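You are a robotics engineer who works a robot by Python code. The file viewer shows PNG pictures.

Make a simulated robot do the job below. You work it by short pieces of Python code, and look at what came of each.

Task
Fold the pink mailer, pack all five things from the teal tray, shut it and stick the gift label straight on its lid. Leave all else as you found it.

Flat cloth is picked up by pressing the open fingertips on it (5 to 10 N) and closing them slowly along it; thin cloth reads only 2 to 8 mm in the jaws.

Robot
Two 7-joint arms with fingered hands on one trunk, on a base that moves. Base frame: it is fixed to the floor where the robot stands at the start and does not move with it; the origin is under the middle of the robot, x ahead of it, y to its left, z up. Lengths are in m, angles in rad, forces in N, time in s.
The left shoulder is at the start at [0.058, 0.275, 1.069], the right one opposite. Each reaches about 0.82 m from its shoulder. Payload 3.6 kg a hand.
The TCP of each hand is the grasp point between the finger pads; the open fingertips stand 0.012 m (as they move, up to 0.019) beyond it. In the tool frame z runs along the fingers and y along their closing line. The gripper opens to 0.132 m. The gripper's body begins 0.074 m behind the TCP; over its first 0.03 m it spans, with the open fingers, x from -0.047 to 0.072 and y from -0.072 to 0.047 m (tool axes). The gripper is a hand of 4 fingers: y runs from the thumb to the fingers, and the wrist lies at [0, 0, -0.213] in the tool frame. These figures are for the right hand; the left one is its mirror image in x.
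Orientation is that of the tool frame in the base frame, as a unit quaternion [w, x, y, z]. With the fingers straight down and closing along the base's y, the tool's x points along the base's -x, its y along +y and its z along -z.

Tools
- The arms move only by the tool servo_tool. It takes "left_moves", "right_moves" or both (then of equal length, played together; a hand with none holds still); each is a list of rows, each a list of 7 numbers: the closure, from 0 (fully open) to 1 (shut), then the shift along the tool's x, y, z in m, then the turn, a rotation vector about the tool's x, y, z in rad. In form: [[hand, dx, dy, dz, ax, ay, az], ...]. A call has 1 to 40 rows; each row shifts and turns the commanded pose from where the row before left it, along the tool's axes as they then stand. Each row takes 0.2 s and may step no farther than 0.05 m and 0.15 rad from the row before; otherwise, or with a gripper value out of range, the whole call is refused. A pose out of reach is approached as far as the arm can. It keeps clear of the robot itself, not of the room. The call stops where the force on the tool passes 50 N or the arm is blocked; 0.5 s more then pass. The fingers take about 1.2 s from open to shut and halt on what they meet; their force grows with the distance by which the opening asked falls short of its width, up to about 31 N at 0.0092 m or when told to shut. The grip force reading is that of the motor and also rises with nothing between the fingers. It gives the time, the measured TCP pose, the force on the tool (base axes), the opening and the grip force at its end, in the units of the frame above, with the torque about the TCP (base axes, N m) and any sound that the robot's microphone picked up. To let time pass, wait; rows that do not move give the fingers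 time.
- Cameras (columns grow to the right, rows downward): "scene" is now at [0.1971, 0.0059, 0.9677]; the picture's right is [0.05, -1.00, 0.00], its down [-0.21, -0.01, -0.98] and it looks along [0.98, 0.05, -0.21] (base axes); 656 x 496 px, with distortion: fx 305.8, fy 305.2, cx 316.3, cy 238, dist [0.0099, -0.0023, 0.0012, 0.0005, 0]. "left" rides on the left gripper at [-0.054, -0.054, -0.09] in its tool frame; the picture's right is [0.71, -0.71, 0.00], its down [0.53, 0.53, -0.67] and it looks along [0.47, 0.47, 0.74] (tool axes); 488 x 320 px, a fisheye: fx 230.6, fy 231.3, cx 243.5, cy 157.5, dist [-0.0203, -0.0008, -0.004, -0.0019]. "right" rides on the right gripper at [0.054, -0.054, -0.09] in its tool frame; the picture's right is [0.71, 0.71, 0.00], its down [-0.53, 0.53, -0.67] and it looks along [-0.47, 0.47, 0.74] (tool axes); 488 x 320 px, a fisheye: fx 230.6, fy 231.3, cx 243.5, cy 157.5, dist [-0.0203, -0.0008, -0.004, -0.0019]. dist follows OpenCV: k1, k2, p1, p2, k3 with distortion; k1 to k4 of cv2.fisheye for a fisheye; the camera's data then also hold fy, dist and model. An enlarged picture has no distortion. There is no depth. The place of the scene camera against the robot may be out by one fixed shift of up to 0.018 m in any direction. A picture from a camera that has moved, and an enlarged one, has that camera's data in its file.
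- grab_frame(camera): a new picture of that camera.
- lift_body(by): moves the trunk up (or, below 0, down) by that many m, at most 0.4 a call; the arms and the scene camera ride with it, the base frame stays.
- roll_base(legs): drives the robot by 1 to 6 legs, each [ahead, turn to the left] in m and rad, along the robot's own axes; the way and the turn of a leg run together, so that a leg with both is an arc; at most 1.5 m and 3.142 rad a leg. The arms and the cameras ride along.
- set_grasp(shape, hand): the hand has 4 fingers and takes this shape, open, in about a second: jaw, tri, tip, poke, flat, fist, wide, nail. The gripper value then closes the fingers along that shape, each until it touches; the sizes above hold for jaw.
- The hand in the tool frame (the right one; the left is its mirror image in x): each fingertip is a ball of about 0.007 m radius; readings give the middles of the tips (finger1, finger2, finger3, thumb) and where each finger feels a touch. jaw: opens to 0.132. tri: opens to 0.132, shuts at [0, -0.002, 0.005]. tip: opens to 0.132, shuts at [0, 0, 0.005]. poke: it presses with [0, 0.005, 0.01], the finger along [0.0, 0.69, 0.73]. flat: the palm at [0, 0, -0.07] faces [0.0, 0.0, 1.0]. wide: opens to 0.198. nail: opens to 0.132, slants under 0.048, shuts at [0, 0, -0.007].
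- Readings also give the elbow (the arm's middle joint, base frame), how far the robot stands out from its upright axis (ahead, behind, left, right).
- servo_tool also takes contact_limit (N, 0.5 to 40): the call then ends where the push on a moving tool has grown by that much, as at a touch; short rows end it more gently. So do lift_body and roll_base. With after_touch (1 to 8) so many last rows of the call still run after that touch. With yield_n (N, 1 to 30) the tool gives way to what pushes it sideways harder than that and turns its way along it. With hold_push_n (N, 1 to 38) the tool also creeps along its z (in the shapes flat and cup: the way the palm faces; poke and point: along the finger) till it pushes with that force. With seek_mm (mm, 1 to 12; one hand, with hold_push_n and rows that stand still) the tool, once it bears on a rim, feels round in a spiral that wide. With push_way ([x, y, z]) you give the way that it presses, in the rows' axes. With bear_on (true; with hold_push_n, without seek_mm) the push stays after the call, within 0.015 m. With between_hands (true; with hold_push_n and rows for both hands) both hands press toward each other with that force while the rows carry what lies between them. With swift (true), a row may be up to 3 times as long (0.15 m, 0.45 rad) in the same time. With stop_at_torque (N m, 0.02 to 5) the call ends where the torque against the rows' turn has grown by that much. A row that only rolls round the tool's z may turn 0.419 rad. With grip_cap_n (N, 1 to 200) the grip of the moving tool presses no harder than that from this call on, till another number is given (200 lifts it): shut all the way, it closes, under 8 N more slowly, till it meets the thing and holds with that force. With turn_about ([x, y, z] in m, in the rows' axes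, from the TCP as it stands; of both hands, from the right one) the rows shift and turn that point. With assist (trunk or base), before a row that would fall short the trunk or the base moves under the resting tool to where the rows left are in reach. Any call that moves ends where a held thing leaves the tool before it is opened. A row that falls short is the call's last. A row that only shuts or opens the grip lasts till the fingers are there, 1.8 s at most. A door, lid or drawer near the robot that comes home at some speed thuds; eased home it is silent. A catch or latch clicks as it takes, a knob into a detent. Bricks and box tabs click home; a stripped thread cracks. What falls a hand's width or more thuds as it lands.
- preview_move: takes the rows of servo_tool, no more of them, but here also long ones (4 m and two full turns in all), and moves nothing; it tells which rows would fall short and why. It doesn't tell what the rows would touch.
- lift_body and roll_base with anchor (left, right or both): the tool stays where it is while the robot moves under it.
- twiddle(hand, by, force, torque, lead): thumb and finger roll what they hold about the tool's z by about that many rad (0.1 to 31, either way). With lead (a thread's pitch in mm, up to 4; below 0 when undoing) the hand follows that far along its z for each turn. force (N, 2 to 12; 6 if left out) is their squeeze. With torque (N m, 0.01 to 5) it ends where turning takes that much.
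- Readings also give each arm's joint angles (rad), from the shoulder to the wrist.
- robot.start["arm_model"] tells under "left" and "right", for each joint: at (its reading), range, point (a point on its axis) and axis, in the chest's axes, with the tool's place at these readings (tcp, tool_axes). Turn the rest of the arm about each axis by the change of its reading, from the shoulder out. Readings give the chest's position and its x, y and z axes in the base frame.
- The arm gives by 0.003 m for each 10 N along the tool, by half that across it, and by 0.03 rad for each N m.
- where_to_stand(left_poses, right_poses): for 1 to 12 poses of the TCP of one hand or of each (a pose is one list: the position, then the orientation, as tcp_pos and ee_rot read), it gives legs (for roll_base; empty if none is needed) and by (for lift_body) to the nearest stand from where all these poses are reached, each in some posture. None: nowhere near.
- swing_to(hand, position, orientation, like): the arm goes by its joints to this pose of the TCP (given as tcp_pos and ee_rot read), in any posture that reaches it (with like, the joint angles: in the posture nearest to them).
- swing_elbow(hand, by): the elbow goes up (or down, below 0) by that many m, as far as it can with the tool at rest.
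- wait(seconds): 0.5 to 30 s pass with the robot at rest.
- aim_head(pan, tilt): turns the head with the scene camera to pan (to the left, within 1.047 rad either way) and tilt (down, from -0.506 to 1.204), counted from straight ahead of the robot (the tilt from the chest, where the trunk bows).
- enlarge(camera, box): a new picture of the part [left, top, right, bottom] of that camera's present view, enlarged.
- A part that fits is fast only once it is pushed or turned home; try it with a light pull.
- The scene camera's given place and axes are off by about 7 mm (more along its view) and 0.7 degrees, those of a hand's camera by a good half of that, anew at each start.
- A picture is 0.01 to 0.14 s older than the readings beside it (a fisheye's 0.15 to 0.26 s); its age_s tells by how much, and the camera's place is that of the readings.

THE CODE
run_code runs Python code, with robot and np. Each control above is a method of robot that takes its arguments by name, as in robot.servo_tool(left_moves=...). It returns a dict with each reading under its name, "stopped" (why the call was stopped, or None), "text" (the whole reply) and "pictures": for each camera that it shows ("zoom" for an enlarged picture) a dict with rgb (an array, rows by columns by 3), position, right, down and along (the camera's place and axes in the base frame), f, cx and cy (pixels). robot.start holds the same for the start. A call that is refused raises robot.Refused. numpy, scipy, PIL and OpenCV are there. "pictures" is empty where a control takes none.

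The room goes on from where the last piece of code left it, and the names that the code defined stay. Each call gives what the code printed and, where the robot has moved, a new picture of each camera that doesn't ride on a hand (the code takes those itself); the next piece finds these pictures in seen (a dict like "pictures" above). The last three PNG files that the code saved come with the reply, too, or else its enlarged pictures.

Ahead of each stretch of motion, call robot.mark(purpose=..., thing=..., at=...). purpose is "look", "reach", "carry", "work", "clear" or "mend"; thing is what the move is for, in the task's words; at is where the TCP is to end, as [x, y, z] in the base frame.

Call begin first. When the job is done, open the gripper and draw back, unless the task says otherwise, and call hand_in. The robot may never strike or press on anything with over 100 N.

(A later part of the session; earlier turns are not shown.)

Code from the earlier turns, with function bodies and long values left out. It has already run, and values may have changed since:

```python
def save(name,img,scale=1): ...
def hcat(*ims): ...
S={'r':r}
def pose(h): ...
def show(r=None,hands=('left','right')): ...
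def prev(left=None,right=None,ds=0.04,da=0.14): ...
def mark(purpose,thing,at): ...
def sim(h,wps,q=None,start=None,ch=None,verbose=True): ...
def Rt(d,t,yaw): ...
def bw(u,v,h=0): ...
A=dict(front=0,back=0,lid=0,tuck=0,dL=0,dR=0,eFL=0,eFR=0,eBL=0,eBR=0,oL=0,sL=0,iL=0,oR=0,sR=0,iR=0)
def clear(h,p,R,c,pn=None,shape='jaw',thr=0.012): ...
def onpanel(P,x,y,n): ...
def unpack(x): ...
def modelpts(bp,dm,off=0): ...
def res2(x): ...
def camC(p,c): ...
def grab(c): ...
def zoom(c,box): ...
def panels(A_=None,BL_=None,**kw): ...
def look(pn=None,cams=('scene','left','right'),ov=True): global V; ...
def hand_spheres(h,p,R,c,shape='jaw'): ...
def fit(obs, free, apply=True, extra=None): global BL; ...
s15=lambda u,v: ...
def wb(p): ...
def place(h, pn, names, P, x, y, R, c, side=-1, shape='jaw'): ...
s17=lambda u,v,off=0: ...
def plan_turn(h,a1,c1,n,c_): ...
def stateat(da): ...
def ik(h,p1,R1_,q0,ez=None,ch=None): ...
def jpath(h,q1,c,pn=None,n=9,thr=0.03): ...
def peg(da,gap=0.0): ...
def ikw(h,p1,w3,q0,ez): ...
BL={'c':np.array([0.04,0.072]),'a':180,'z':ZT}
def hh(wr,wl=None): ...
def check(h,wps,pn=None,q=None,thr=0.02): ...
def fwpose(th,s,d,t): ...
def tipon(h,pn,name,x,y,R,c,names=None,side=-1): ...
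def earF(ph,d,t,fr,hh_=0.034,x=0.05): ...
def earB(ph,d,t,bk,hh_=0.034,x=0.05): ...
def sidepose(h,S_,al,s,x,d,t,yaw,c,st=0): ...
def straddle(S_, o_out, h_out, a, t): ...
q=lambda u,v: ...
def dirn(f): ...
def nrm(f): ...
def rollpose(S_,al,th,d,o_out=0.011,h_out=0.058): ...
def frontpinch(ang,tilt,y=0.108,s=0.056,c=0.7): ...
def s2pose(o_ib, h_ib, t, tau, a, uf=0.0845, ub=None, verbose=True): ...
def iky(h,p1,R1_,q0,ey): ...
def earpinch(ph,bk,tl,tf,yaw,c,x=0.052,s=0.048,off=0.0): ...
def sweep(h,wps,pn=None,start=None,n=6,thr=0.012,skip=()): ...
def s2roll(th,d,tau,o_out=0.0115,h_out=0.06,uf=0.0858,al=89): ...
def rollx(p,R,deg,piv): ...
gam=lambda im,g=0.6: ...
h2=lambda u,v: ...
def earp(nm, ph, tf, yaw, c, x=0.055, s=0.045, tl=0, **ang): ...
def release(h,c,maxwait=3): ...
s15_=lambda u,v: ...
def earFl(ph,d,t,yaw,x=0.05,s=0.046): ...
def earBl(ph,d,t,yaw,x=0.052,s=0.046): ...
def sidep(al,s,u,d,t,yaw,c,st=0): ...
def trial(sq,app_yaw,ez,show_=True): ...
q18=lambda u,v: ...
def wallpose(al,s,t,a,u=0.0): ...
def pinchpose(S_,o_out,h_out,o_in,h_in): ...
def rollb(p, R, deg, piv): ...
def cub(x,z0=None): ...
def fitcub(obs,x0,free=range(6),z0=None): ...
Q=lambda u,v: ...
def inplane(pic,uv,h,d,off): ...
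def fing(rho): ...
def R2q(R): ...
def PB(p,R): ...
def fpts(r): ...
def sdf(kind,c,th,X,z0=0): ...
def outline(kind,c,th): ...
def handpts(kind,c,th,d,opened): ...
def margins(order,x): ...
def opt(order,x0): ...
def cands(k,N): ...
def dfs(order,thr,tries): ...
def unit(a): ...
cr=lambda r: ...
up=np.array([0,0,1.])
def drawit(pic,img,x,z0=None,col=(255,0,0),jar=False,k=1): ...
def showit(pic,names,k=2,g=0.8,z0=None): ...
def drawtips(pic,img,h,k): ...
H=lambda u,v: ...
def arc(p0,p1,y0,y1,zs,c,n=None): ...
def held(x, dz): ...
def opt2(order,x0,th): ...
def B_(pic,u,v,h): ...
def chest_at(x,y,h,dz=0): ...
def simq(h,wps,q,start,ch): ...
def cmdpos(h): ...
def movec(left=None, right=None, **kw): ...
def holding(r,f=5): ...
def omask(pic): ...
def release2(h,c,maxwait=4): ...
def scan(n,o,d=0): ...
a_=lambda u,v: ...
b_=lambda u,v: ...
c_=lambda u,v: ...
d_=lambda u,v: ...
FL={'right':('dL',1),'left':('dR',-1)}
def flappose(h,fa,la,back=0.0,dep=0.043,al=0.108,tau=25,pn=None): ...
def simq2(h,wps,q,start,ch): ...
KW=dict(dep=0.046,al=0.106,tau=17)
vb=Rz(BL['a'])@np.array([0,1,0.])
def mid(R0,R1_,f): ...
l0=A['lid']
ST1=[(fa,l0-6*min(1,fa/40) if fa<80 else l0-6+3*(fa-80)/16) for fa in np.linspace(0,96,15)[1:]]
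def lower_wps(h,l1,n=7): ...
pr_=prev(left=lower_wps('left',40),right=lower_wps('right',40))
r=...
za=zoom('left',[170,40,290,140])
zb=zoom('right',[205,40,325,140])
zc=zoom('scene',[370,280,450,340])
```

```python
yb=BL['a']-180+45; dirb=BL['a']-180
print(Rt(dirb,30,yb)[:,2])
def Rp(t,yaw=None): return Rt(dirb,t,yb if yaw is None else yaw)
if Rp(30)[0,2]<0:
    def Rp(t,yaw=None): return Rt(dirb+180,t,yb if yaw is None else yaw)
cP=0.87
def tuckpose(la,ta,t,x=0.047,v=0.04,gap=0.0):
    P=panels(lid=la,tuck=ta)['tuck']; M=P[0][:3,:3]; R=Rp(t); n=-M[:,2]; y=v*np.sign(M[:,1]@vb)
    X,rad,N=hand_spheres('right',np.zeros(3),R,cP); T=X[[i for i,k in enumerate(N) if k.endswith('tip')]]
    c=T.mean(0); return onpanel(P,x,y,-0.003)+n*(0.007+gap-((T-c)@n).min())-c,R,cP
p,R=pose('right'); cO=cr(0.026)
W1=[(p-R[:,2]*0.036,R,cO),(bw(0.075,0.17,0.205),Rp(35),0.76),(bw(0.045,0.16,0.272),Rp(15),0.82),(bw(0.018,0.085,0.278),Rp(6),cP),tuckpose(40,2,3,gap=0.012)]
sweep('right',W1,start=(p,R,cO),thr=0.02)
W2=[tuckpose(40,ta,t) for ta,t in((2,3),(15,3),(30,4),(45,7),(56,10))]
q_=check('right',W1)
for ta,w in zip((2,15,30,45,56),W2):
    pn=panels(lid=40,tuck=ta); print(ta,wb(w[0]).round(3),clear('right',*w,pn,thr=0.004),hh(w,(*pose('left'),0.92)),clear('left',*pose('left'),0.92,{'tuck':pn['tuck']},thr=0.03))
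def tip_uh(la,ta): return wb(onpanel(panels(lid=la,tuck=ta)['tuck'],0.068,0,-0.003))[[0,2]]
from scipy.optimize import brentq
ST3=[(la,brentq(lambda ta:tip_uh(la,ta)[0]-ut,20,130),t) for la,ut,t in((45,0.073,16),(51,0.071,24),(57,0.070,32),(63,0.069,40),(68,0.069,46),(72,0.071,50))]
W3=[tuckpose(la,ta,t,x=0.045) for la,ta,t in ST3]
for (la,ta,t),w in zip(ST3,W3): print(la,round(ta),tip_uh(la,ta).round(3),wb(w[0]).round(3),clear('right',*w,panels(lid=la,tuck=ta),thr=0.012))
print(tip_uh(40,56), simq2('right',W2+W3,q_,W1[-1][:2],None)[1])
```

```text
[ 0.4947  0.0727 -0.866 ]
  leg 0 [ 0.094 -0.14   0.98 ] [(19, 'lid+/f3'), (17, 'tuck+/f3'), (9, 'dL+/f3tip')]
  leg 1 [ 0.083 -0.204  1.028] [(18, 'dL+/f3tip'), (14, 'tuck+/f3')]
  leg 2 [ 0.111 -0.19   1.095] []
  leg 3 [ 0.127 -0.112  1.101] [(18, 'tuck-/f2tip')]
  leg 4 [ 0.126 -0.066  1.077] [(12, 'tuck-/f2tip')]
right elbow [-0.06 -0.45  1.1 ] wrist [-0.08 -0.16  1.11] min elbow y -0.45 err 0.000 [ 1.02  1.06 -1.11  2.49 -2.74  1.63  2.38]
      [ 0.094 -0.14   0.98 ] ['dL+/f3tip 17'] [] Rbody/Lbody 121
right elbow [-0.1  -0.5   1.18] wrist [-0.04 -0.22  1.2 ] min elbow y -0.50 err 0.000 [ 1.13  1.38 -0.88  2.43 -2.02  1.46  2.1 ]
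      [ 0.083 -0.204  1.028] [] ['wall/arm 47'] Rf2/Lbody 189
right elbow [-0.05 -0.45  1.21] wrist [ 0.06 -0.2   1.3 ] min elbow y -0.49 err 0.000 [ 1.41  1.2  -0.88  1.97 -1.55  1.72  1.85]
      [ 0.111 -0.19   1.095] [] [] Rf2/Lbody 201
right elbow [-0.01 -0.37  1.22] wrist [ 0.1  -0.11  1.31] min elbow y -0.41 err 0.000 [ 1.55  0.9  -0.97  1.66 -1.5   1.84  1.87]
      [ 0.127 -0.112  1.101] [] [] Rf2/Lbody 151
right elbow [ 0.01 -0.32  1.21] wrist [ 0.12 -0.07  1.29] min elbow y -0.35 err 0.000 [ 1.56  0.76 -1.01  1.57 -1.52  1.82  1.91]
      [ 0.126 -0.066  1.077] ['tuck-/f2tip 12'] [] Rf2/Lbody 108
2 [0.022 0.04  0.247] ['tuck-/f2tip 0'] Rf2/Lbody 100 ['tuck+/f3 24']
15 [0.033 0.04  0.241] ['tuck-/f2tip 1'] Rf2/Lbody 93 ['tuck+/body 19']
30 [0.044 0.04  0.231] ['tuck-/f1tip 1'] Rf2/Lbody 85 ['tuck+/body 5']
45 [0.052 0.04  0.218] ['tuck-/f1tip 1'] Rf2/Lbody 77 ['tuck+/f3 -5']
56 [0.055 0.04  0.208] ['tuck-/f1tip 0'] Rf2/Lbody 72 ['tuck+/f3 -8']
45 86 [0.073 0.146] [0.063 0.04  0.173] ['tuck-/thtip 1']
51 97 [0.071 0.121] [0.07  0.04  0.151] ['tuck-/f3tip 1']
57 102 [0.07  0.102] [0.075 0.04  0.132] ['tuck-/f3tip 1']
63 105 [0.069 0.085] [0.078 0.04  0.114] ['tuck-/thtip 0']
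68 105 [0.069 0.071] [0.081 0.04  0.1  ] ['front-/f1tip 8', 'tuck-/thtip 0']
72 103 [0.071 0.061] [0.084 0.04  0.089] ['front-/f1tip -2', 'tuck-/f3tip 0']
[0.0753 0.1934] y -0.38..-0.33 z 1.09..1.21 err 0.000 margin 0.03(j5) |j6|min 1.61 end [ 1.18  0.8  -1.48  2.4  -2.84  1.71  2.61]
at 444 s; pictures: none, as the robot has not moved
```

```python
def hookpose(la,ta,t=40,c=0.82,xu=0.055,v=0.05,gap=0.0):
    P=panels(lid=la,tuck=ta)['tuck']; M=P[0][:3,:3]; R=Rp(t); n=-M[:,2]; y=v*np.sign(M[:,1]@vb)
    rho=0.073-0.066*c; upv=np.cross(R[:,2],-vb); upv*=np.sign(upv[2])
    return onpanel(P,xu,y,-0.003)+n*(0.0065+gap)-upv*rho/2**.5-R[:,2]*0.005,R,c
p,R=pose('right'); h0=hookpose(40,2,c=0.72,gap=0.009)
W1=[(p-R[:,2]*0.030,R,cO),(p-R[:,2]*0.04+vb*0.03+up*0.015,mid(R,h0[1],0.3),cO),(bw(0.045,0.145,0.215),mid(R,h0[1],0.8),0.72),(h0[0]+vb*0.075,h0[1],0.72),h0]
sweep('right',W1,start=(p,R,cO),thr=0.02); q_=check('right',W1)
W2=[hookpose(40,ta) for ta in(2,12,24,35)]
ST3=[(la,brentq(lambda ta:tip_uh(la,ta)[0]-ut,20,130)) for la,ut in((41,0.0775),(43,0.075),(47,0.072),(53,0.070),(59,0.068),(64,0.067))]
W3=[hookpose(la,ta,c=c_) for (la,ta),c_ in zip(ST3,(0.82,0.82,0.82,0.84,0.87,0.9))]
for (la,ta),w in zip([(40,2),(40,12),(40,24),(40,35)]+ST3,W2+W3): print(la,round(ta),tip_uh(la,ta).round(3),wb(w[0]).round(3),clear('right',*w,panels(lid=la,tuck=ta),thr=0.015),hh(w,(*pose('left'),0.92)))
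print(simq2('right',W2+W3,q_,W1[-1][:2],None)[1]); prev(right=W1+W2)
```

```text
leg 0 [ 0.099 -0.14   0.977] [(19, 'lid+/f3'), (17, 'tuck+/f3'), (9, 'dL+/f3tip')]
  leg 1 [ 0.095 -0.17   0.998] [(12, 'dL+/f3tip'), (15, 'tuck+/f3')]
  leg 2 [ 0.109 -0.175  1.038] [(0, 'tuck+/f3')]
  leg 3 [ 0.107 -0.155  1.063] [(6, 'tuck-/f3tip')]
  leg 4 [ 0.096 -0.081  1.063] [(9, 'tuck-/f3tip')]
right elbow [-0.06 -0.45  1.1 ] wrist [-0.07 -0.16  1.1 ] min elbow y -0.45 err 0.000 [ 1.02  1.05 -1.12  2.47 -2.75  1.61  2.37]
      [ 0.099 -0.14   0.977] ['dL+/f3tip 13'] [] Rbody/Lbody 121
right elbow [-0.08 -0.48  1.13] wrist [-0.07 -0.19  1.14] min elbow y -0.48 err 0.000 [ 1.04  1.21 -1.02  2.51 -2.54  1.52  2.32]
      [ 0.095 -0.17   0.998] ['tuck+/f3 15'] [] Rbody/Lbody 152
right elbow [-0.08 -0.48  1.17] wrist [-0.03 -0.2   1.19] min elbow y -0.48 err 0.000 [ 1.17  1.26 -0.93  2.4  -2.2   1.49  2.17]
      [ 0.109 -0.175  1.038] ['tuck-/f3 8'] [] Rf2/Lbody 164
right elbow [-0.06 -0.46  1.18] wrist [-0.03 -0.17  1.23] min elbow y -0.46 err 0.000 [ 1.27  1.19 -0.91  2.35 -2.08  1.57  2.16]
      [ 0.107 -0.155  1.063] ['tuck-/f3tip 9'] [] Rf2/Lbody 149
right elbow [-0.01 -0.38  1.18] wrist [-0.04 -0.1   1.23] min elbow y -0.42 err 0.000 [ 1.39  0.92 -1.    2.27 -2.13  1.72  2.3 ]
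      [ 0.096 -0.081  1.063] ['tuck-/f3tip 9'] [] Rf2/Lbody 78
Traceback (most recent call last):
  File "code244", line 9, in <module>
    ST3=[(la,brentq(lambda ta:tip_uh(la,ta)[0]-ut,20,130)) for la,ut in((41,0.0775),(43,0.075),(47,0.072),(53,0.070),(59,0.068),(64,0.067))]
             ~~~~~~^^^^^^^^^^^^^^^^^^^^^^^^^^^^^^^^^^^^^^
ValueError: f(a) and f(b) must have different signs
at 444 s; pictures: none, as the robot has not moved
```

```python
W1=[(p-R[:,2]*0.030,R,cO),(p-R[:,2]*0.034+vb*0.04+up*0.012,mid(R,h0[1],0.3),cO),(bw(0.04,0.162,0.21),mid(R,h0[1],0.8),0.72),(h0[0]+vb*0.095,h0[1],0.72),h0]
sweep('right',W1,start=(p,R,cO),thr=0.02); q_=sim('right',W1)
ST3=[(40,48),(41,62),(43,77)]+[(la,brentq(lambda ta:tip_uh(la,ta)[0]-ut,65,130)) for la,ut in((47,0.072),(53,0.070),(59,0.068),(64,0.067))]
W3=[hookpose(la,ta,c=c_) for (la,ta),c_ in zip(ST3,(0.82,0.82,0.82,0.82,0.84,0.87,0.9))]
for (la,ta),w in zip([(40,2),(40,12),(40,24),(40,35)]+ST3,W2+W3): print(la,round(ta),tip_uh(la,ta).round(3),wb(w[0]).round(3),clear('right',*w,panels(lid=la,tuck=ta),thr=0.015),hh(w,(*pose('left'),0.92)))
print(simq2('right',W2+W3,q_,W1[-1][:2],None)[1]); prev(right=W1+W2)
```

```text
leg 0 [ 0.099 -0.14   0.977] [(19, 'lid+/f3'), (17, 'tuck+/f3'), (9, 'dL+/f3tip')]
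  leg 1 [ 0.101 -0.18   0.991] [(8, 'dL+/f3tip'), (16, 'tuck+/f3')]
  leg 2 [ 0.116 -0.191  1.033] [(9, 'tuck+/f3')]
  leg 3 [ 0.11  -0.175  1.063] []
  leg 4 [ 0.096 -0.081  1.063] [(9, 'tuck-/f3tip')]
right elbow [-0.06 -0.45  1.1 ] wrist [-0.07 -0.16  1.1 ] min elbow y -0.45 err 0.000 [ 1.02  1.05 -1.12  2.47 -2.75  1.61  2.37]
right elbow [-0.09 -0.49  1.14] wrist [-0.06 -0.2   1.13] min elbow y -0.49 err 0.000 [ 1.01  1.24 -1.03  2.49 -2.56  1.47  2.3 ]
right elbow [-0.09 -0.49  1.18] wrist [-0.03 -0.21  1.19] min elbow y -0.49 err 0.000 [ 1.15  1.32 -0.94  2.39 -2.2   1.42  2.14]
right elbow [-0.08 -0.48  1.19] wrist [-0.03 -0.19  1.23] min elbow y -0.48 err 0.000 [ 1.26  1.28 -0.91  2.35 -2.06  1.51  2.12]
right elbow [-0.01 -0.39  1.18] wrist [-0.04 -0.1   1.23] min elbow y -0.45 err 0.000 [ 1.41  0.93 -1.01  2.27 -2.12  1.71  2.31]
40 2 [0.047 0.248] [0.047 0.05  0.237] ['tuck-/f3tip 0'] Rf2/Lbody 81
40 12 [0.056 0.241] [0.055 0.05  0.232] ['tuck-/f3tip 0'] Rf2/Lbody 78
40 24 [0.065 0.229] [0.064 0.05  0.224] ['tuck-/f3tip 0'] Rf2/Lbody 74
40 35 [0.071 0.218] [0.07  0.05  0.215] ['tuck-/f3tip 0'] Rf2/Lbody 72
40 48 [0.075 0.203] [0.074 0.05  0.203] ['tuck-/f3tip -0'] Rf2/Lbody 71
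41 62 [0.077 0.184] [0.079 0.05  0.187] ['tuck-/f3tip -0'] Rbody/Lwrist 72
43 77 [0.076 0.161] [0.08  0.05  0.168] ['tuck-/f3tip 0'] Rbody/Lbody 67
47 91 [0.072 0.136] [0.081 0.05  0.145] ['tuck-/f3tip -0'] Rbody/Lbody 64
53 99 [0.07  0.114] [0.081 0.05  0.124] ['tuck-/thtip -0'] Rbody/Lbody 66
59 104 [0.068 0.095] [0.081 0.05  0.106] ['front-/f1tip 15', 'tuck-/thtip -0'] Rbody/Lbody 68
64 107 [0.067 0.081] [0.081 0.05  0.093] ['front-/f1tip 2', 'tuck-/thtip 0'] Rbody/Lbody 70
y -0.39..-0.39 z 1.09..1.18 err 0.000 margin 0.10(j4) |j6|min 1.65 end [ 1.14  0.85 -1.3   2.37 -2.58  1.65  2.47]
13 rows: every row is in reach
right fingertips at the last pose, as now bent (base frame): [[1.105, 0.415, 1.028], [1.11, 0.406, 1.028], [1.103, 0.402, 1.034], [1.098, 0.411, 1.036]]
at 444 s; pictures: scene
```

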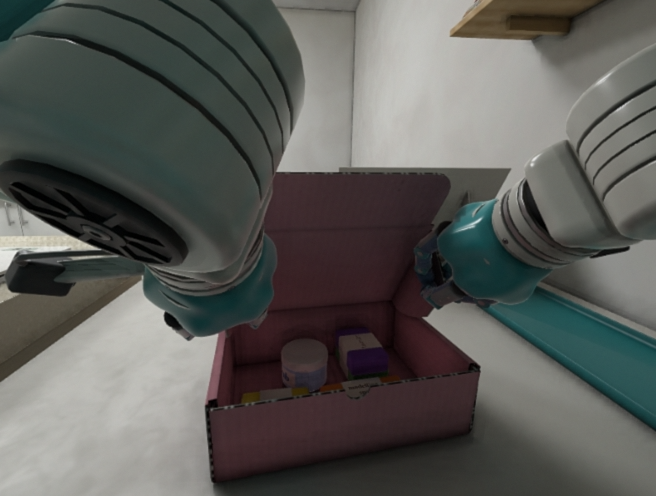

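```python
mark('reach','pink mailer tuck flap',h0[0])
r=release2('right',cO); zb=zoom('right',[205,40,325,140]); save('c.png',gam(zb['rgb'],0.6),1.3)
if r['right_finger_force']<1.0:
    r=movec(right=W1); show(r,('left',)); A['dL']=87; look(panels())
```

```text
released right [0.026 0.026 0.026 0.026] want 0.026 gf 0.0 waits 0 None None
t 448.2 stopped: None
right p [ 0.0945 -0.082   1.061 ] z [ 0.63  0.09 -0.77] y [-0.64  0.62 -0.45] F [-0.1 -0.1  0.8] gap 0.0372 gf 0.0 elb [-0.01 -0.38  1.18] q [ 1.4   0.92 -1.01  2.28 -2.13  1.72  2.32]
  > left_touch: [[-0.0064, 0.0023, 0.005], [-0.0016, 0.0038, 0.0058], [0.0047, -0.0021, 0.0048], [0.0012, -0.0051, 0.0038]]
  > right joints allow a turn about the tool's z of: [0.873, -5.585]
  > stops so far: 1
t 448.2 stopped: None
left p [0.0926 0.0793 0.9577] z [ 0.79  0.14 -0.6 ] y [-0.28 -0.79 -0.55] F [-2.6  1.9  3.1] gap 0.0055 gf 12.7 elb [-0.05  0.33  1.16] q [ 1.56  0.38 -1.54  1.93 -2.55  1.68  2.8 ]
  > left_touch: [[-0.0064, 0.0023, 0.005], [-0.0016, 0.0038, 0.0058], [0.0047, -0.0021, 0.0048], [0.0012, -0.0051, 0.0038]]
  > right joints allow a turn about the tool's z of: [0.873, -5.585]
  > stops so far: 1
at 448 s; pictures: scene, c.png, a.png, b.png
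```

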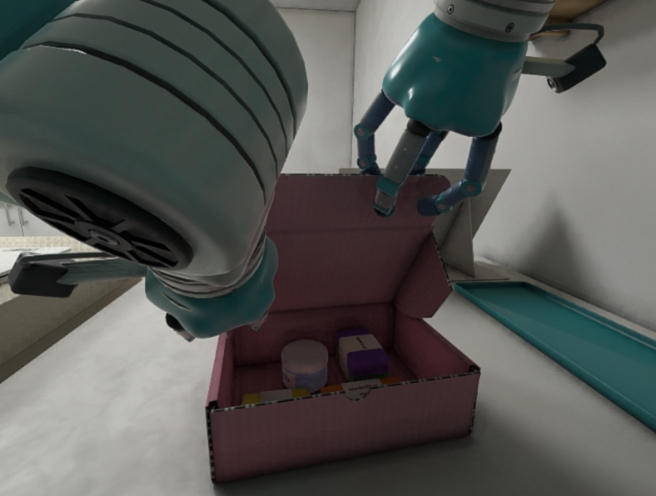

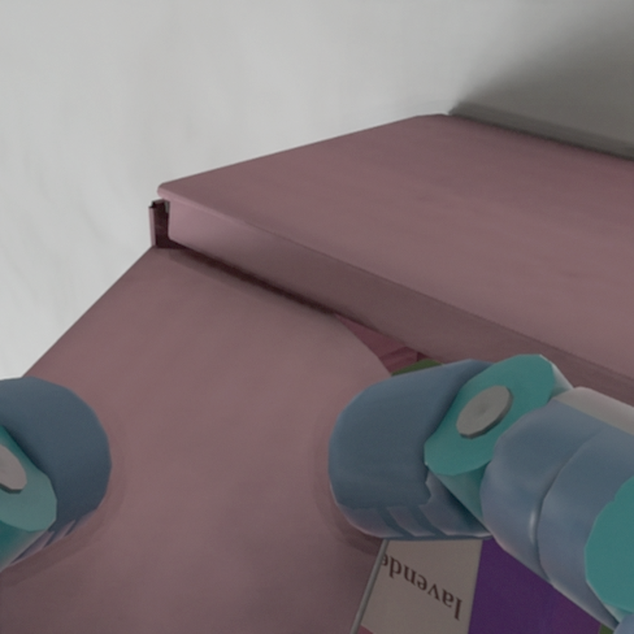

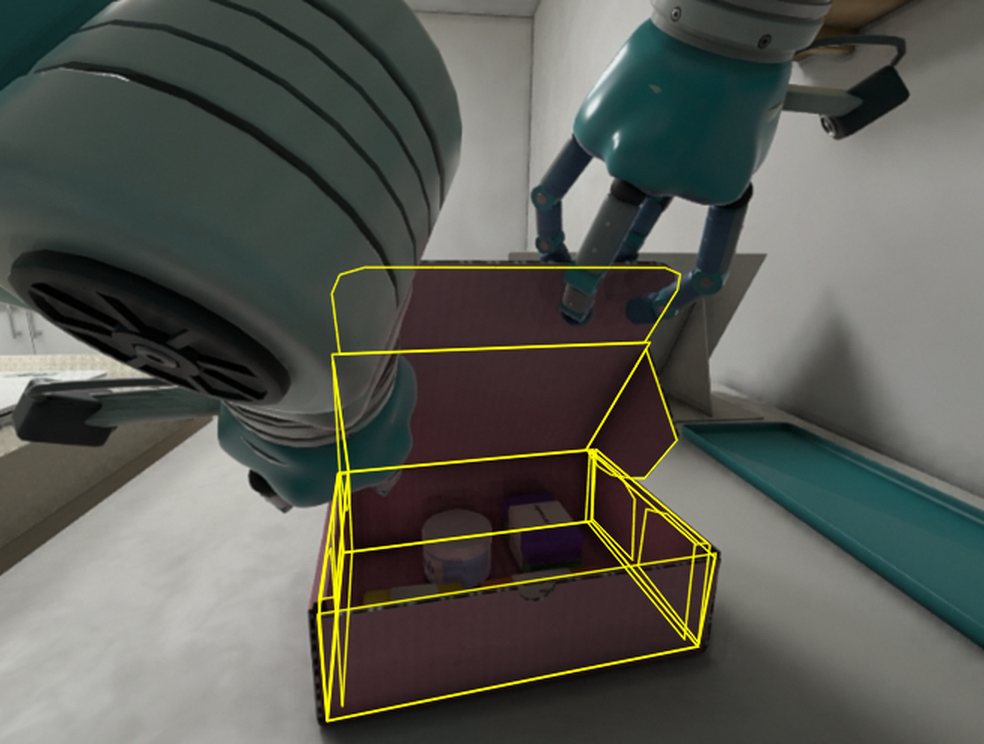

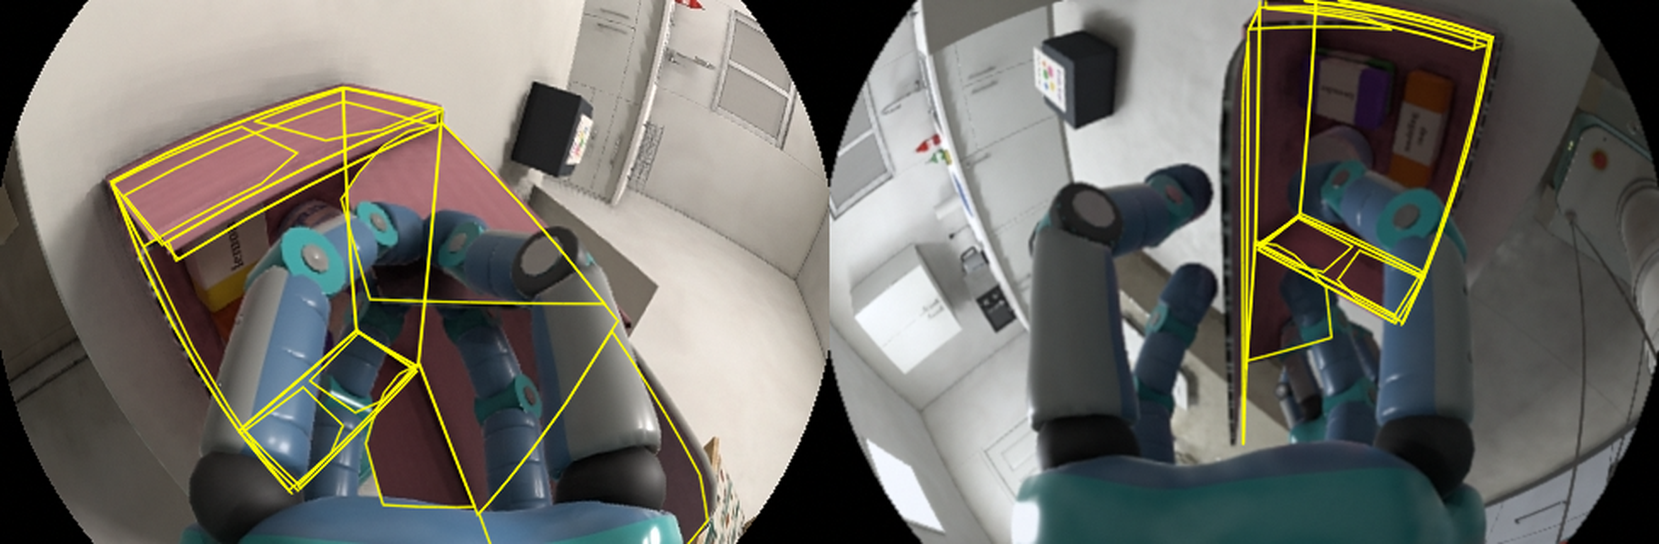

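```python
mark('work','pink mailer tuck flap',W2[-1][0])
r=movec(right=[hookpose(40,2,gap=0.0075)+(2,)]+[w+(1,) for w in W2[1:]]); show(r,('left',)); print(r['right_fingertips'])
A['tuck']=35; look(panels())
# the left hand's way out, and onto the lid
pl,Rl=pose('left'); yl_=dirb+135
def RL_(t): return Rt(dirb,t,yl_)
WLo=[(pl-Rl[:,2]*0.028,Rl,cO),(pl-Rl[:,2]*0.03-vb*0.045+up*0.01,mid(Rl,RL_(20),0.3),cO),(bw(0.02,-0.175,0.19),mid(Rl,RL_(20),0.75),0.76),(bw(-0.01,-0.15,0.22),RL_(18),0.8)]
sweep('left',WLo,start=(pl,Rl,cO),thr=0.02); ql=check('left',WLo)
```

```text
t 449.7 stopped: None
right p [ 0.0722 -0.0856  1.0398] z [ 0.64  0.1  -0.76] y [-0.64  0.62 -0.45] F [ 1.7 -0.1  6.2] gap 0.025 gf 5.1 elb [-0.01 -0.39  1.17] q [ 1.35  0.92 -1.03  2.38 -2.18  1.74  2.39]
  > left_touch: [[-0.0076, 0.0029, 0.0044], [-0.001, 0.0025, 0.0054], [0.0062, -0.0033, 0.0077], [0.0027, -0.0046, 0.0041]]
  > right_touch: [[0.0045, -0.002, -0.0008], [-0.0024, 0.0043, -0.0005], [-0.0107, 0.0045, 0.0087], -]
  > right joints allow a turn about the tool's z of: [0.873, -6.283]
  > stops so far: 1
t 449.7 stopped: None
left p [0.0929 0.0763 0.9523] z [ 0.79  0.12 -0.6 ] y [-0.29 -0.79 -0.55] F [-1.7 -2.4 -6.7] gap 0.0057 gf 12.7 elb [-0.06  0.33  1.16] q [ 1.56  0.37 -1.55  1.93 -2.56  1.68  2.8 ]
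  > left_touch: [[-0.0076, 0.0029, 0.0044], [-0.001, 0.0025, 0.0054], [0.0062, -0.0033, 0.0077], [0.0027, -0.0046, 0.0041]]
  > right_touch: [[0.0045, -0.002, -0.0008], [-0.0024, 0.0043, -0.0005], [-0.0107, 0.0045, 0.0087], -]
  > right joints allow a turn about the tool's z of: [0.873, -6.283]
  > stops so far: 1
[[0.0099, -0.0009, 0.0003], [0.0001, 0.0078, 0.0017], [-0.0138, 0.0009, 0.0027], [-0.0005, -0.0134, 0.0016]]
  leg 0 [0.071 0.073 0.969] [(1, 'tuck+/f3'), (8, 'dR-/thtip')]
  leg 1 [0.063 0.117 0.98 ] [(-7, 'tuck+/f3'), (0, 'dR-/f3tip')]
  leg 2 [0.087 0.145 1.013] [(8, 'tuck-/f3')]
  leg 3 [0.12  0.125 1.043] [(20, 'tuck-/f2')]
left elbow [-0.05  0.32  1.16] wrist [-0.1   0.05  1.1 ] min elbow y 0.32 err 0.000 [ 1.57  0.37 -1.52  2.01 -2.52  1.75  2.83]
      [0.071 0.073 0.969] ['tuck+/f3 1', 'dR-/thtip 9'] [] Rf2/Lbody 73
left elbow [-0.07  0.38  1.18] wrist [-0.08  0.1   1.14] min elbow y 0.35 err 0.000 [ 1.56  0.56 -1.42  2.1  -2.33  1.67  2.71]
      [0.063 0.117 0.98 ] ['tuck+/f3 3', 'dR-/f3tip 18'] [] Rbody/Lbody 114
left elbow [-0.08  0.41  1.21] wrist [-0.01  0.13  1.2 ] min elbow y 0.40 err 0.000 [ 1.59  0.68 -1.28  1.93 -1.96  1.55  2.4 ]
      [0.087 0.145 1.013] [] [] Rbody/Lbody 142
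left elbow [-0.07  0.38  1.22] wrist [0.06 0.12 1.25] min elbow y 0.38 err 0.000 [ 1.67  0.58 -1.22  1.59 -1.73  1.58  2.15]
      [0.12  0.125 1.043] [] [] Rf3/Lf2 128
at 450 s; pictures: scene, a.png, b.png
```

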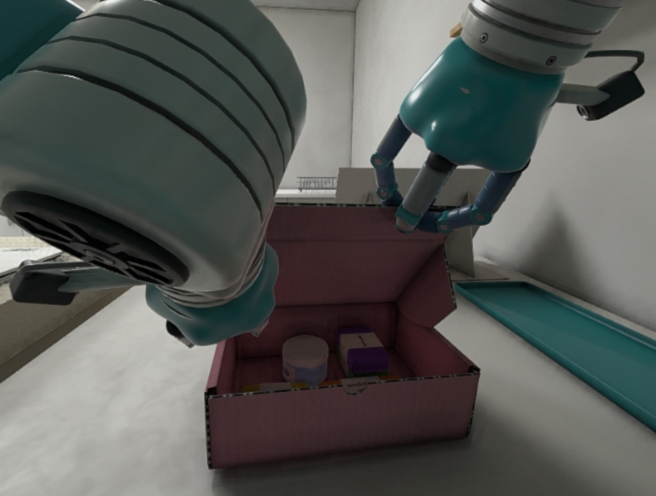

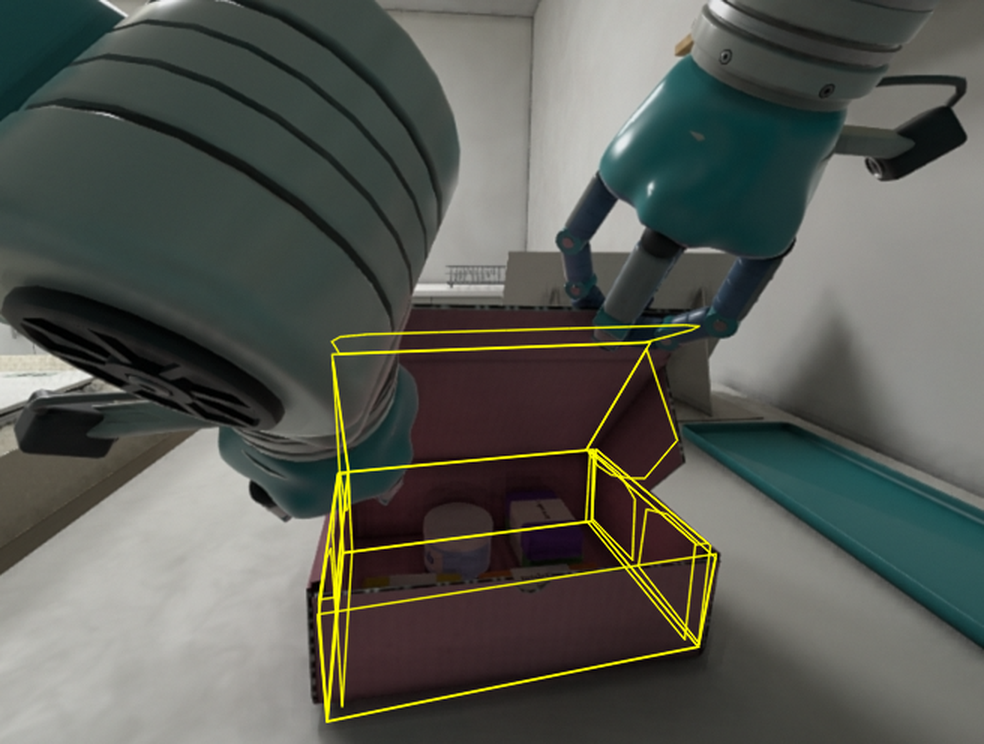

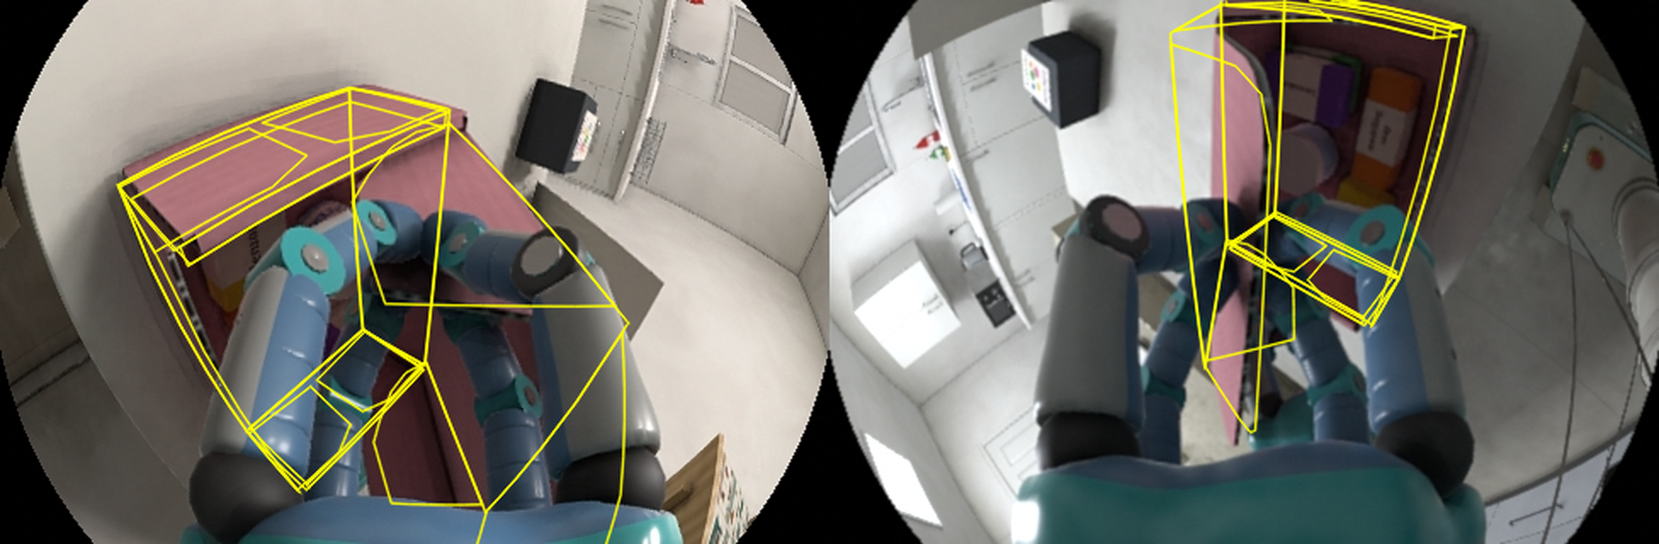

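```python
mark('mend','pink mailer tuck flap',pose('right')[0])
r=release2('right',0.74); show(r,('left','right')); print(r['right_fingertips'])
A['tuck']=27; look(panels())
```

```text
released right [0.024 0.024 0.026 0.024] want 0.024 gf 0.0 waits 0 None [None, None, [-0.0227, 0.0042, 0.0076], [0.0039, -0.02, 0.0062]]
t 451.7 stopped: None
left p [0.0938 0.0791 0.9552] z [ 0.79  0.13 -0.59] y [-0.28 -0.79 -0.55] F [-1.9  0.3 -4.2] gap 0.0046 gf 12.8 elb [-0.05  0.33  1.16] q [ 1.56  0.38 -1.55  1.93 -2.56  1.68  2.8 ]
right p [ 0.0732 -0.0847  1.0416] z [ 0.64  0.1  -0.76] y [-0.64  0.62 -0.46] F [ 0.9 -1.2  4.1] gap 0.0339 gf 0.0 elb [-0.01 -0.39  1.17] q [ 1.35  0.92 -1.03  2.38 -2.18  1.75  2.39]
  > left_touch: [[-0.0062, 0.0023, 0.0055], [-0.0017, 0.004, 0.0049], [0.0048, -0.0022, 0.0063], [0.0015, -0.0045, 0.0045]]
  > right_touch: [-, -, [-0.0227, 0.0042, 0.0076], [0.0039, -0.02, 0.0062]]
  > right joints allow a turn about the tool's z of: [0.873, -6.283]
  > stops so far: 1
[[0.0242, -0.0004, 0.0054], [-0.001, 0.0243, 0.0051], [-0.0259, -0.0006, 0.0062], [0.0005, -0.0239, 0.0059]]
at 452 s; pictures: scene, a.png, b.png
```

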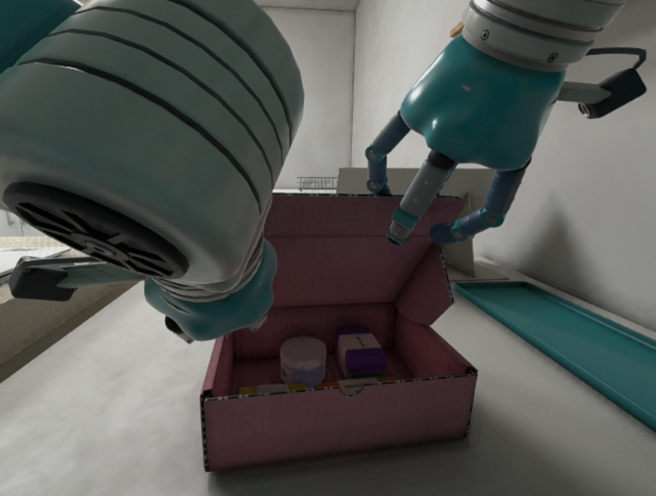

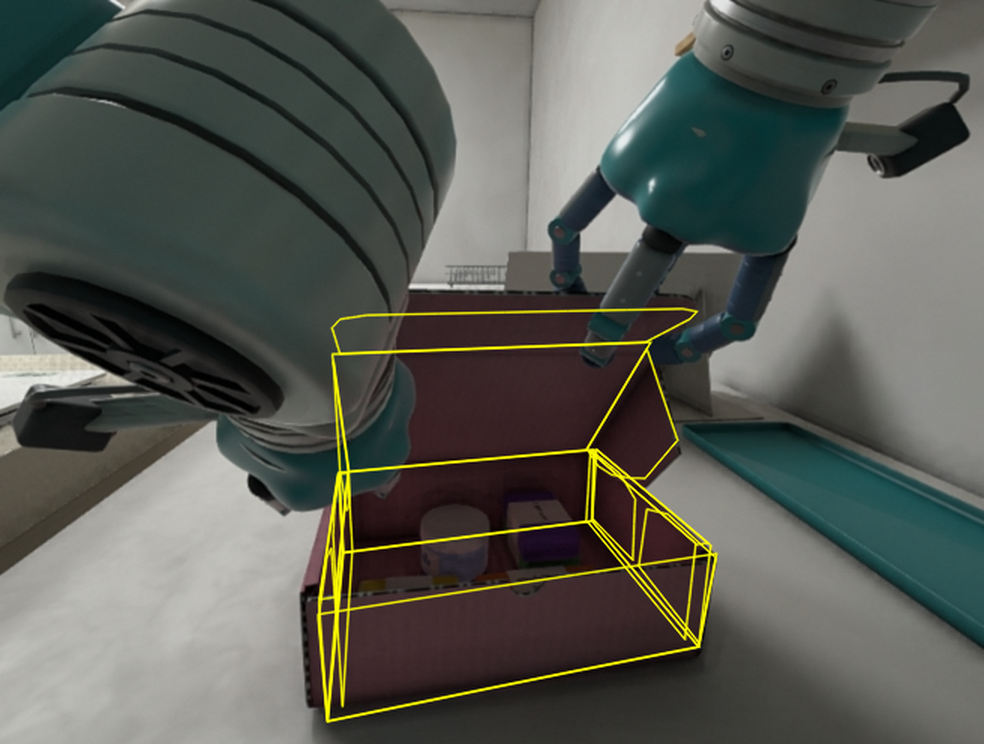

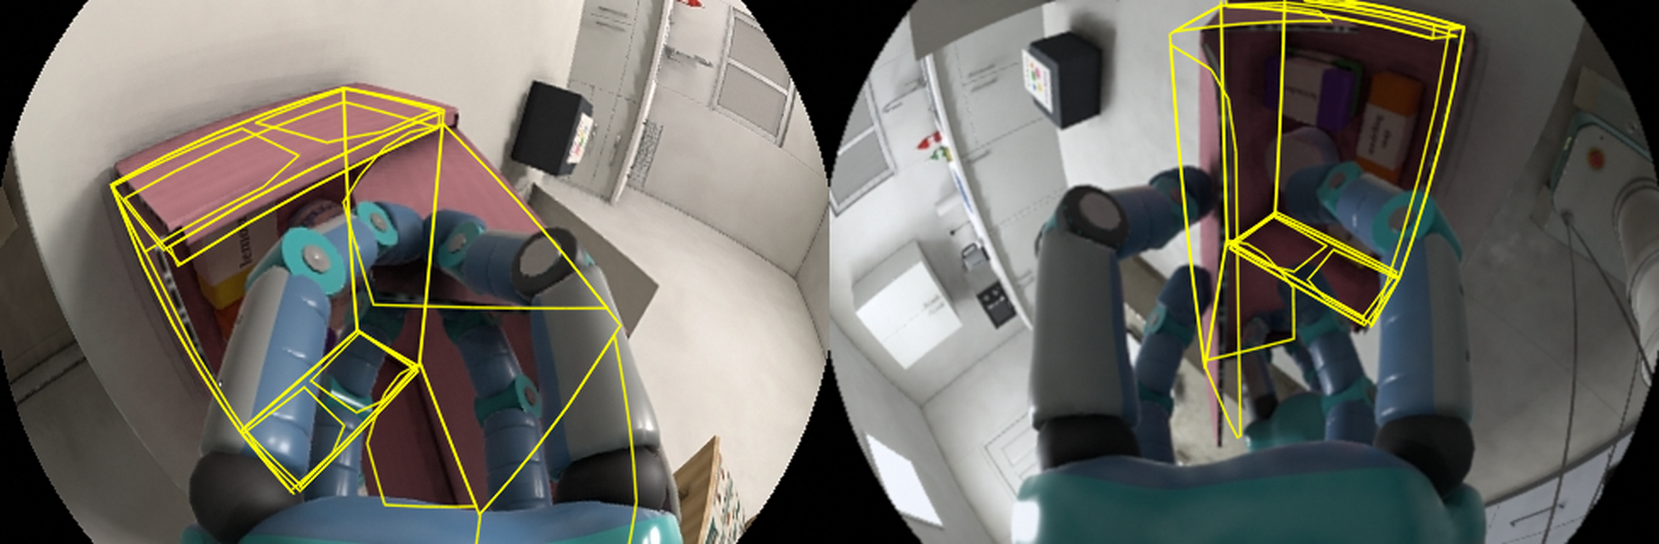

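```python
za=zoom('right',[200,160,300,280]); zb=zoom('left',[290,150,460,320])
save('a.png',hcat(gam(za['rgb'],0.55),gam(zb['rgb'],0.6)),1.6)
Lz=zoom('scene',[190,150,490,480]); save('b.png',gam(Lz['rgb'],0.6),1.6); print(r['left_torque'],r['right_torque'],r.get('left_mean force'),r.get('right_mean force'))
```

```text
[-0.01, 0.05, -0.04] [-0.05, 0.07, -0.05] [0.66, 0.38, -5.16] [-1.81, -0.01, 3.92]
at 452 s; pictures: a.png, b.png
```

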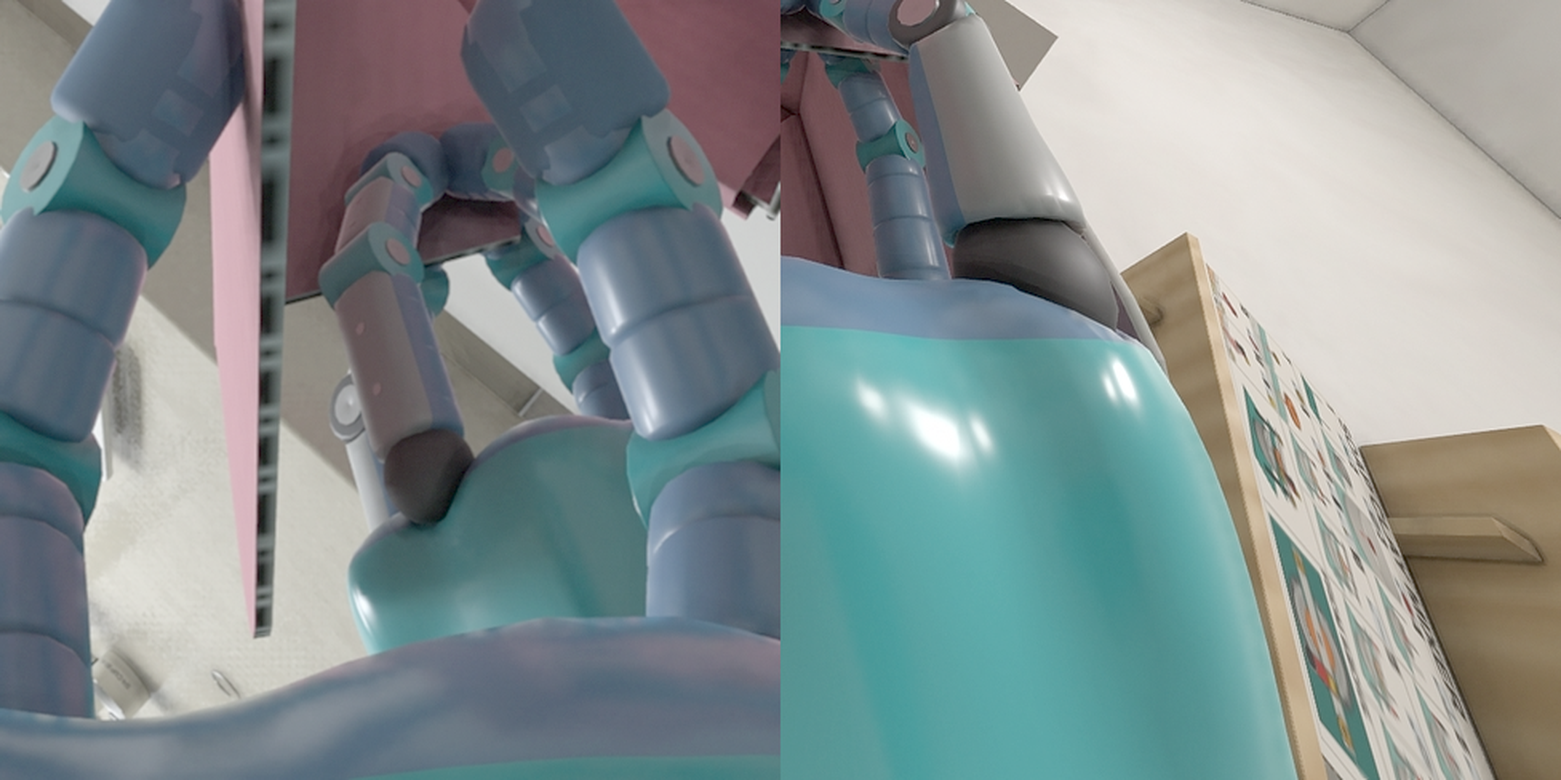

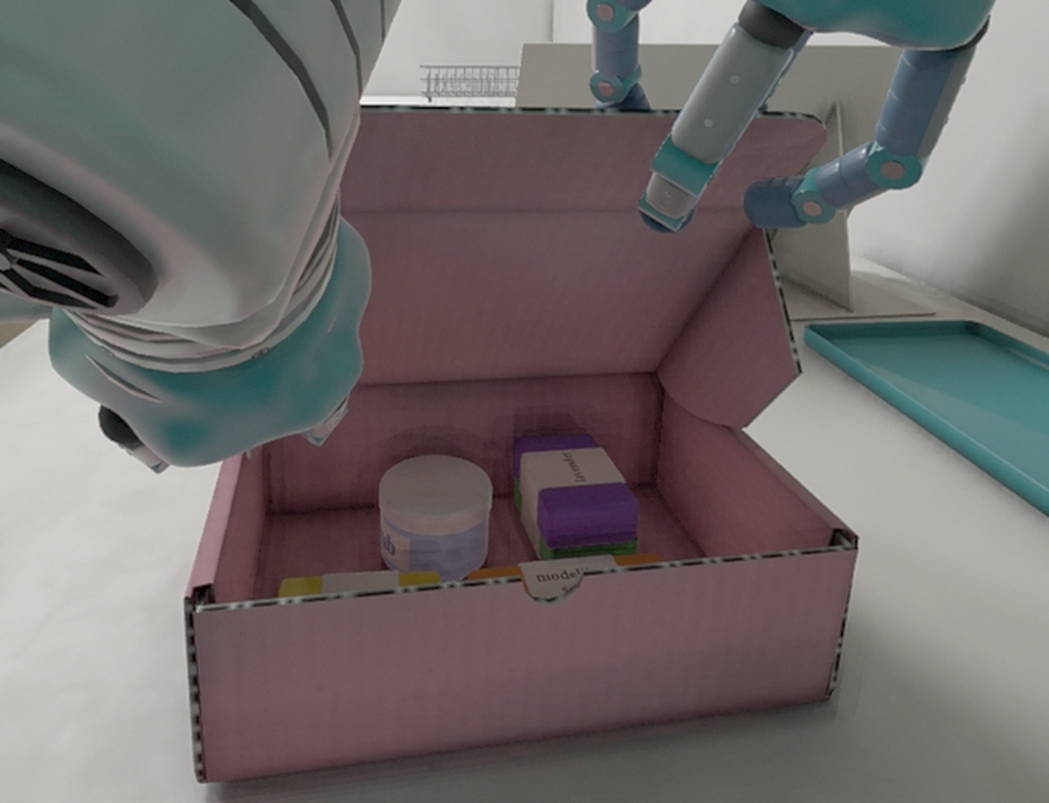

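```python
zc=zoom('scene',[385,270,475,345]); zd=zoom('right',[190,0,400,110]); ze=zoom('left',[170,40,290,140])
save('a.png',gam(zc['rgb'],0.6),1.5); save('b.png',hcat(gam(zd['rgb'],0.55),gam(ze['rgb'],0.7)),1.6)
```

```text
at 452 s; pictures: a.png, b.png
```

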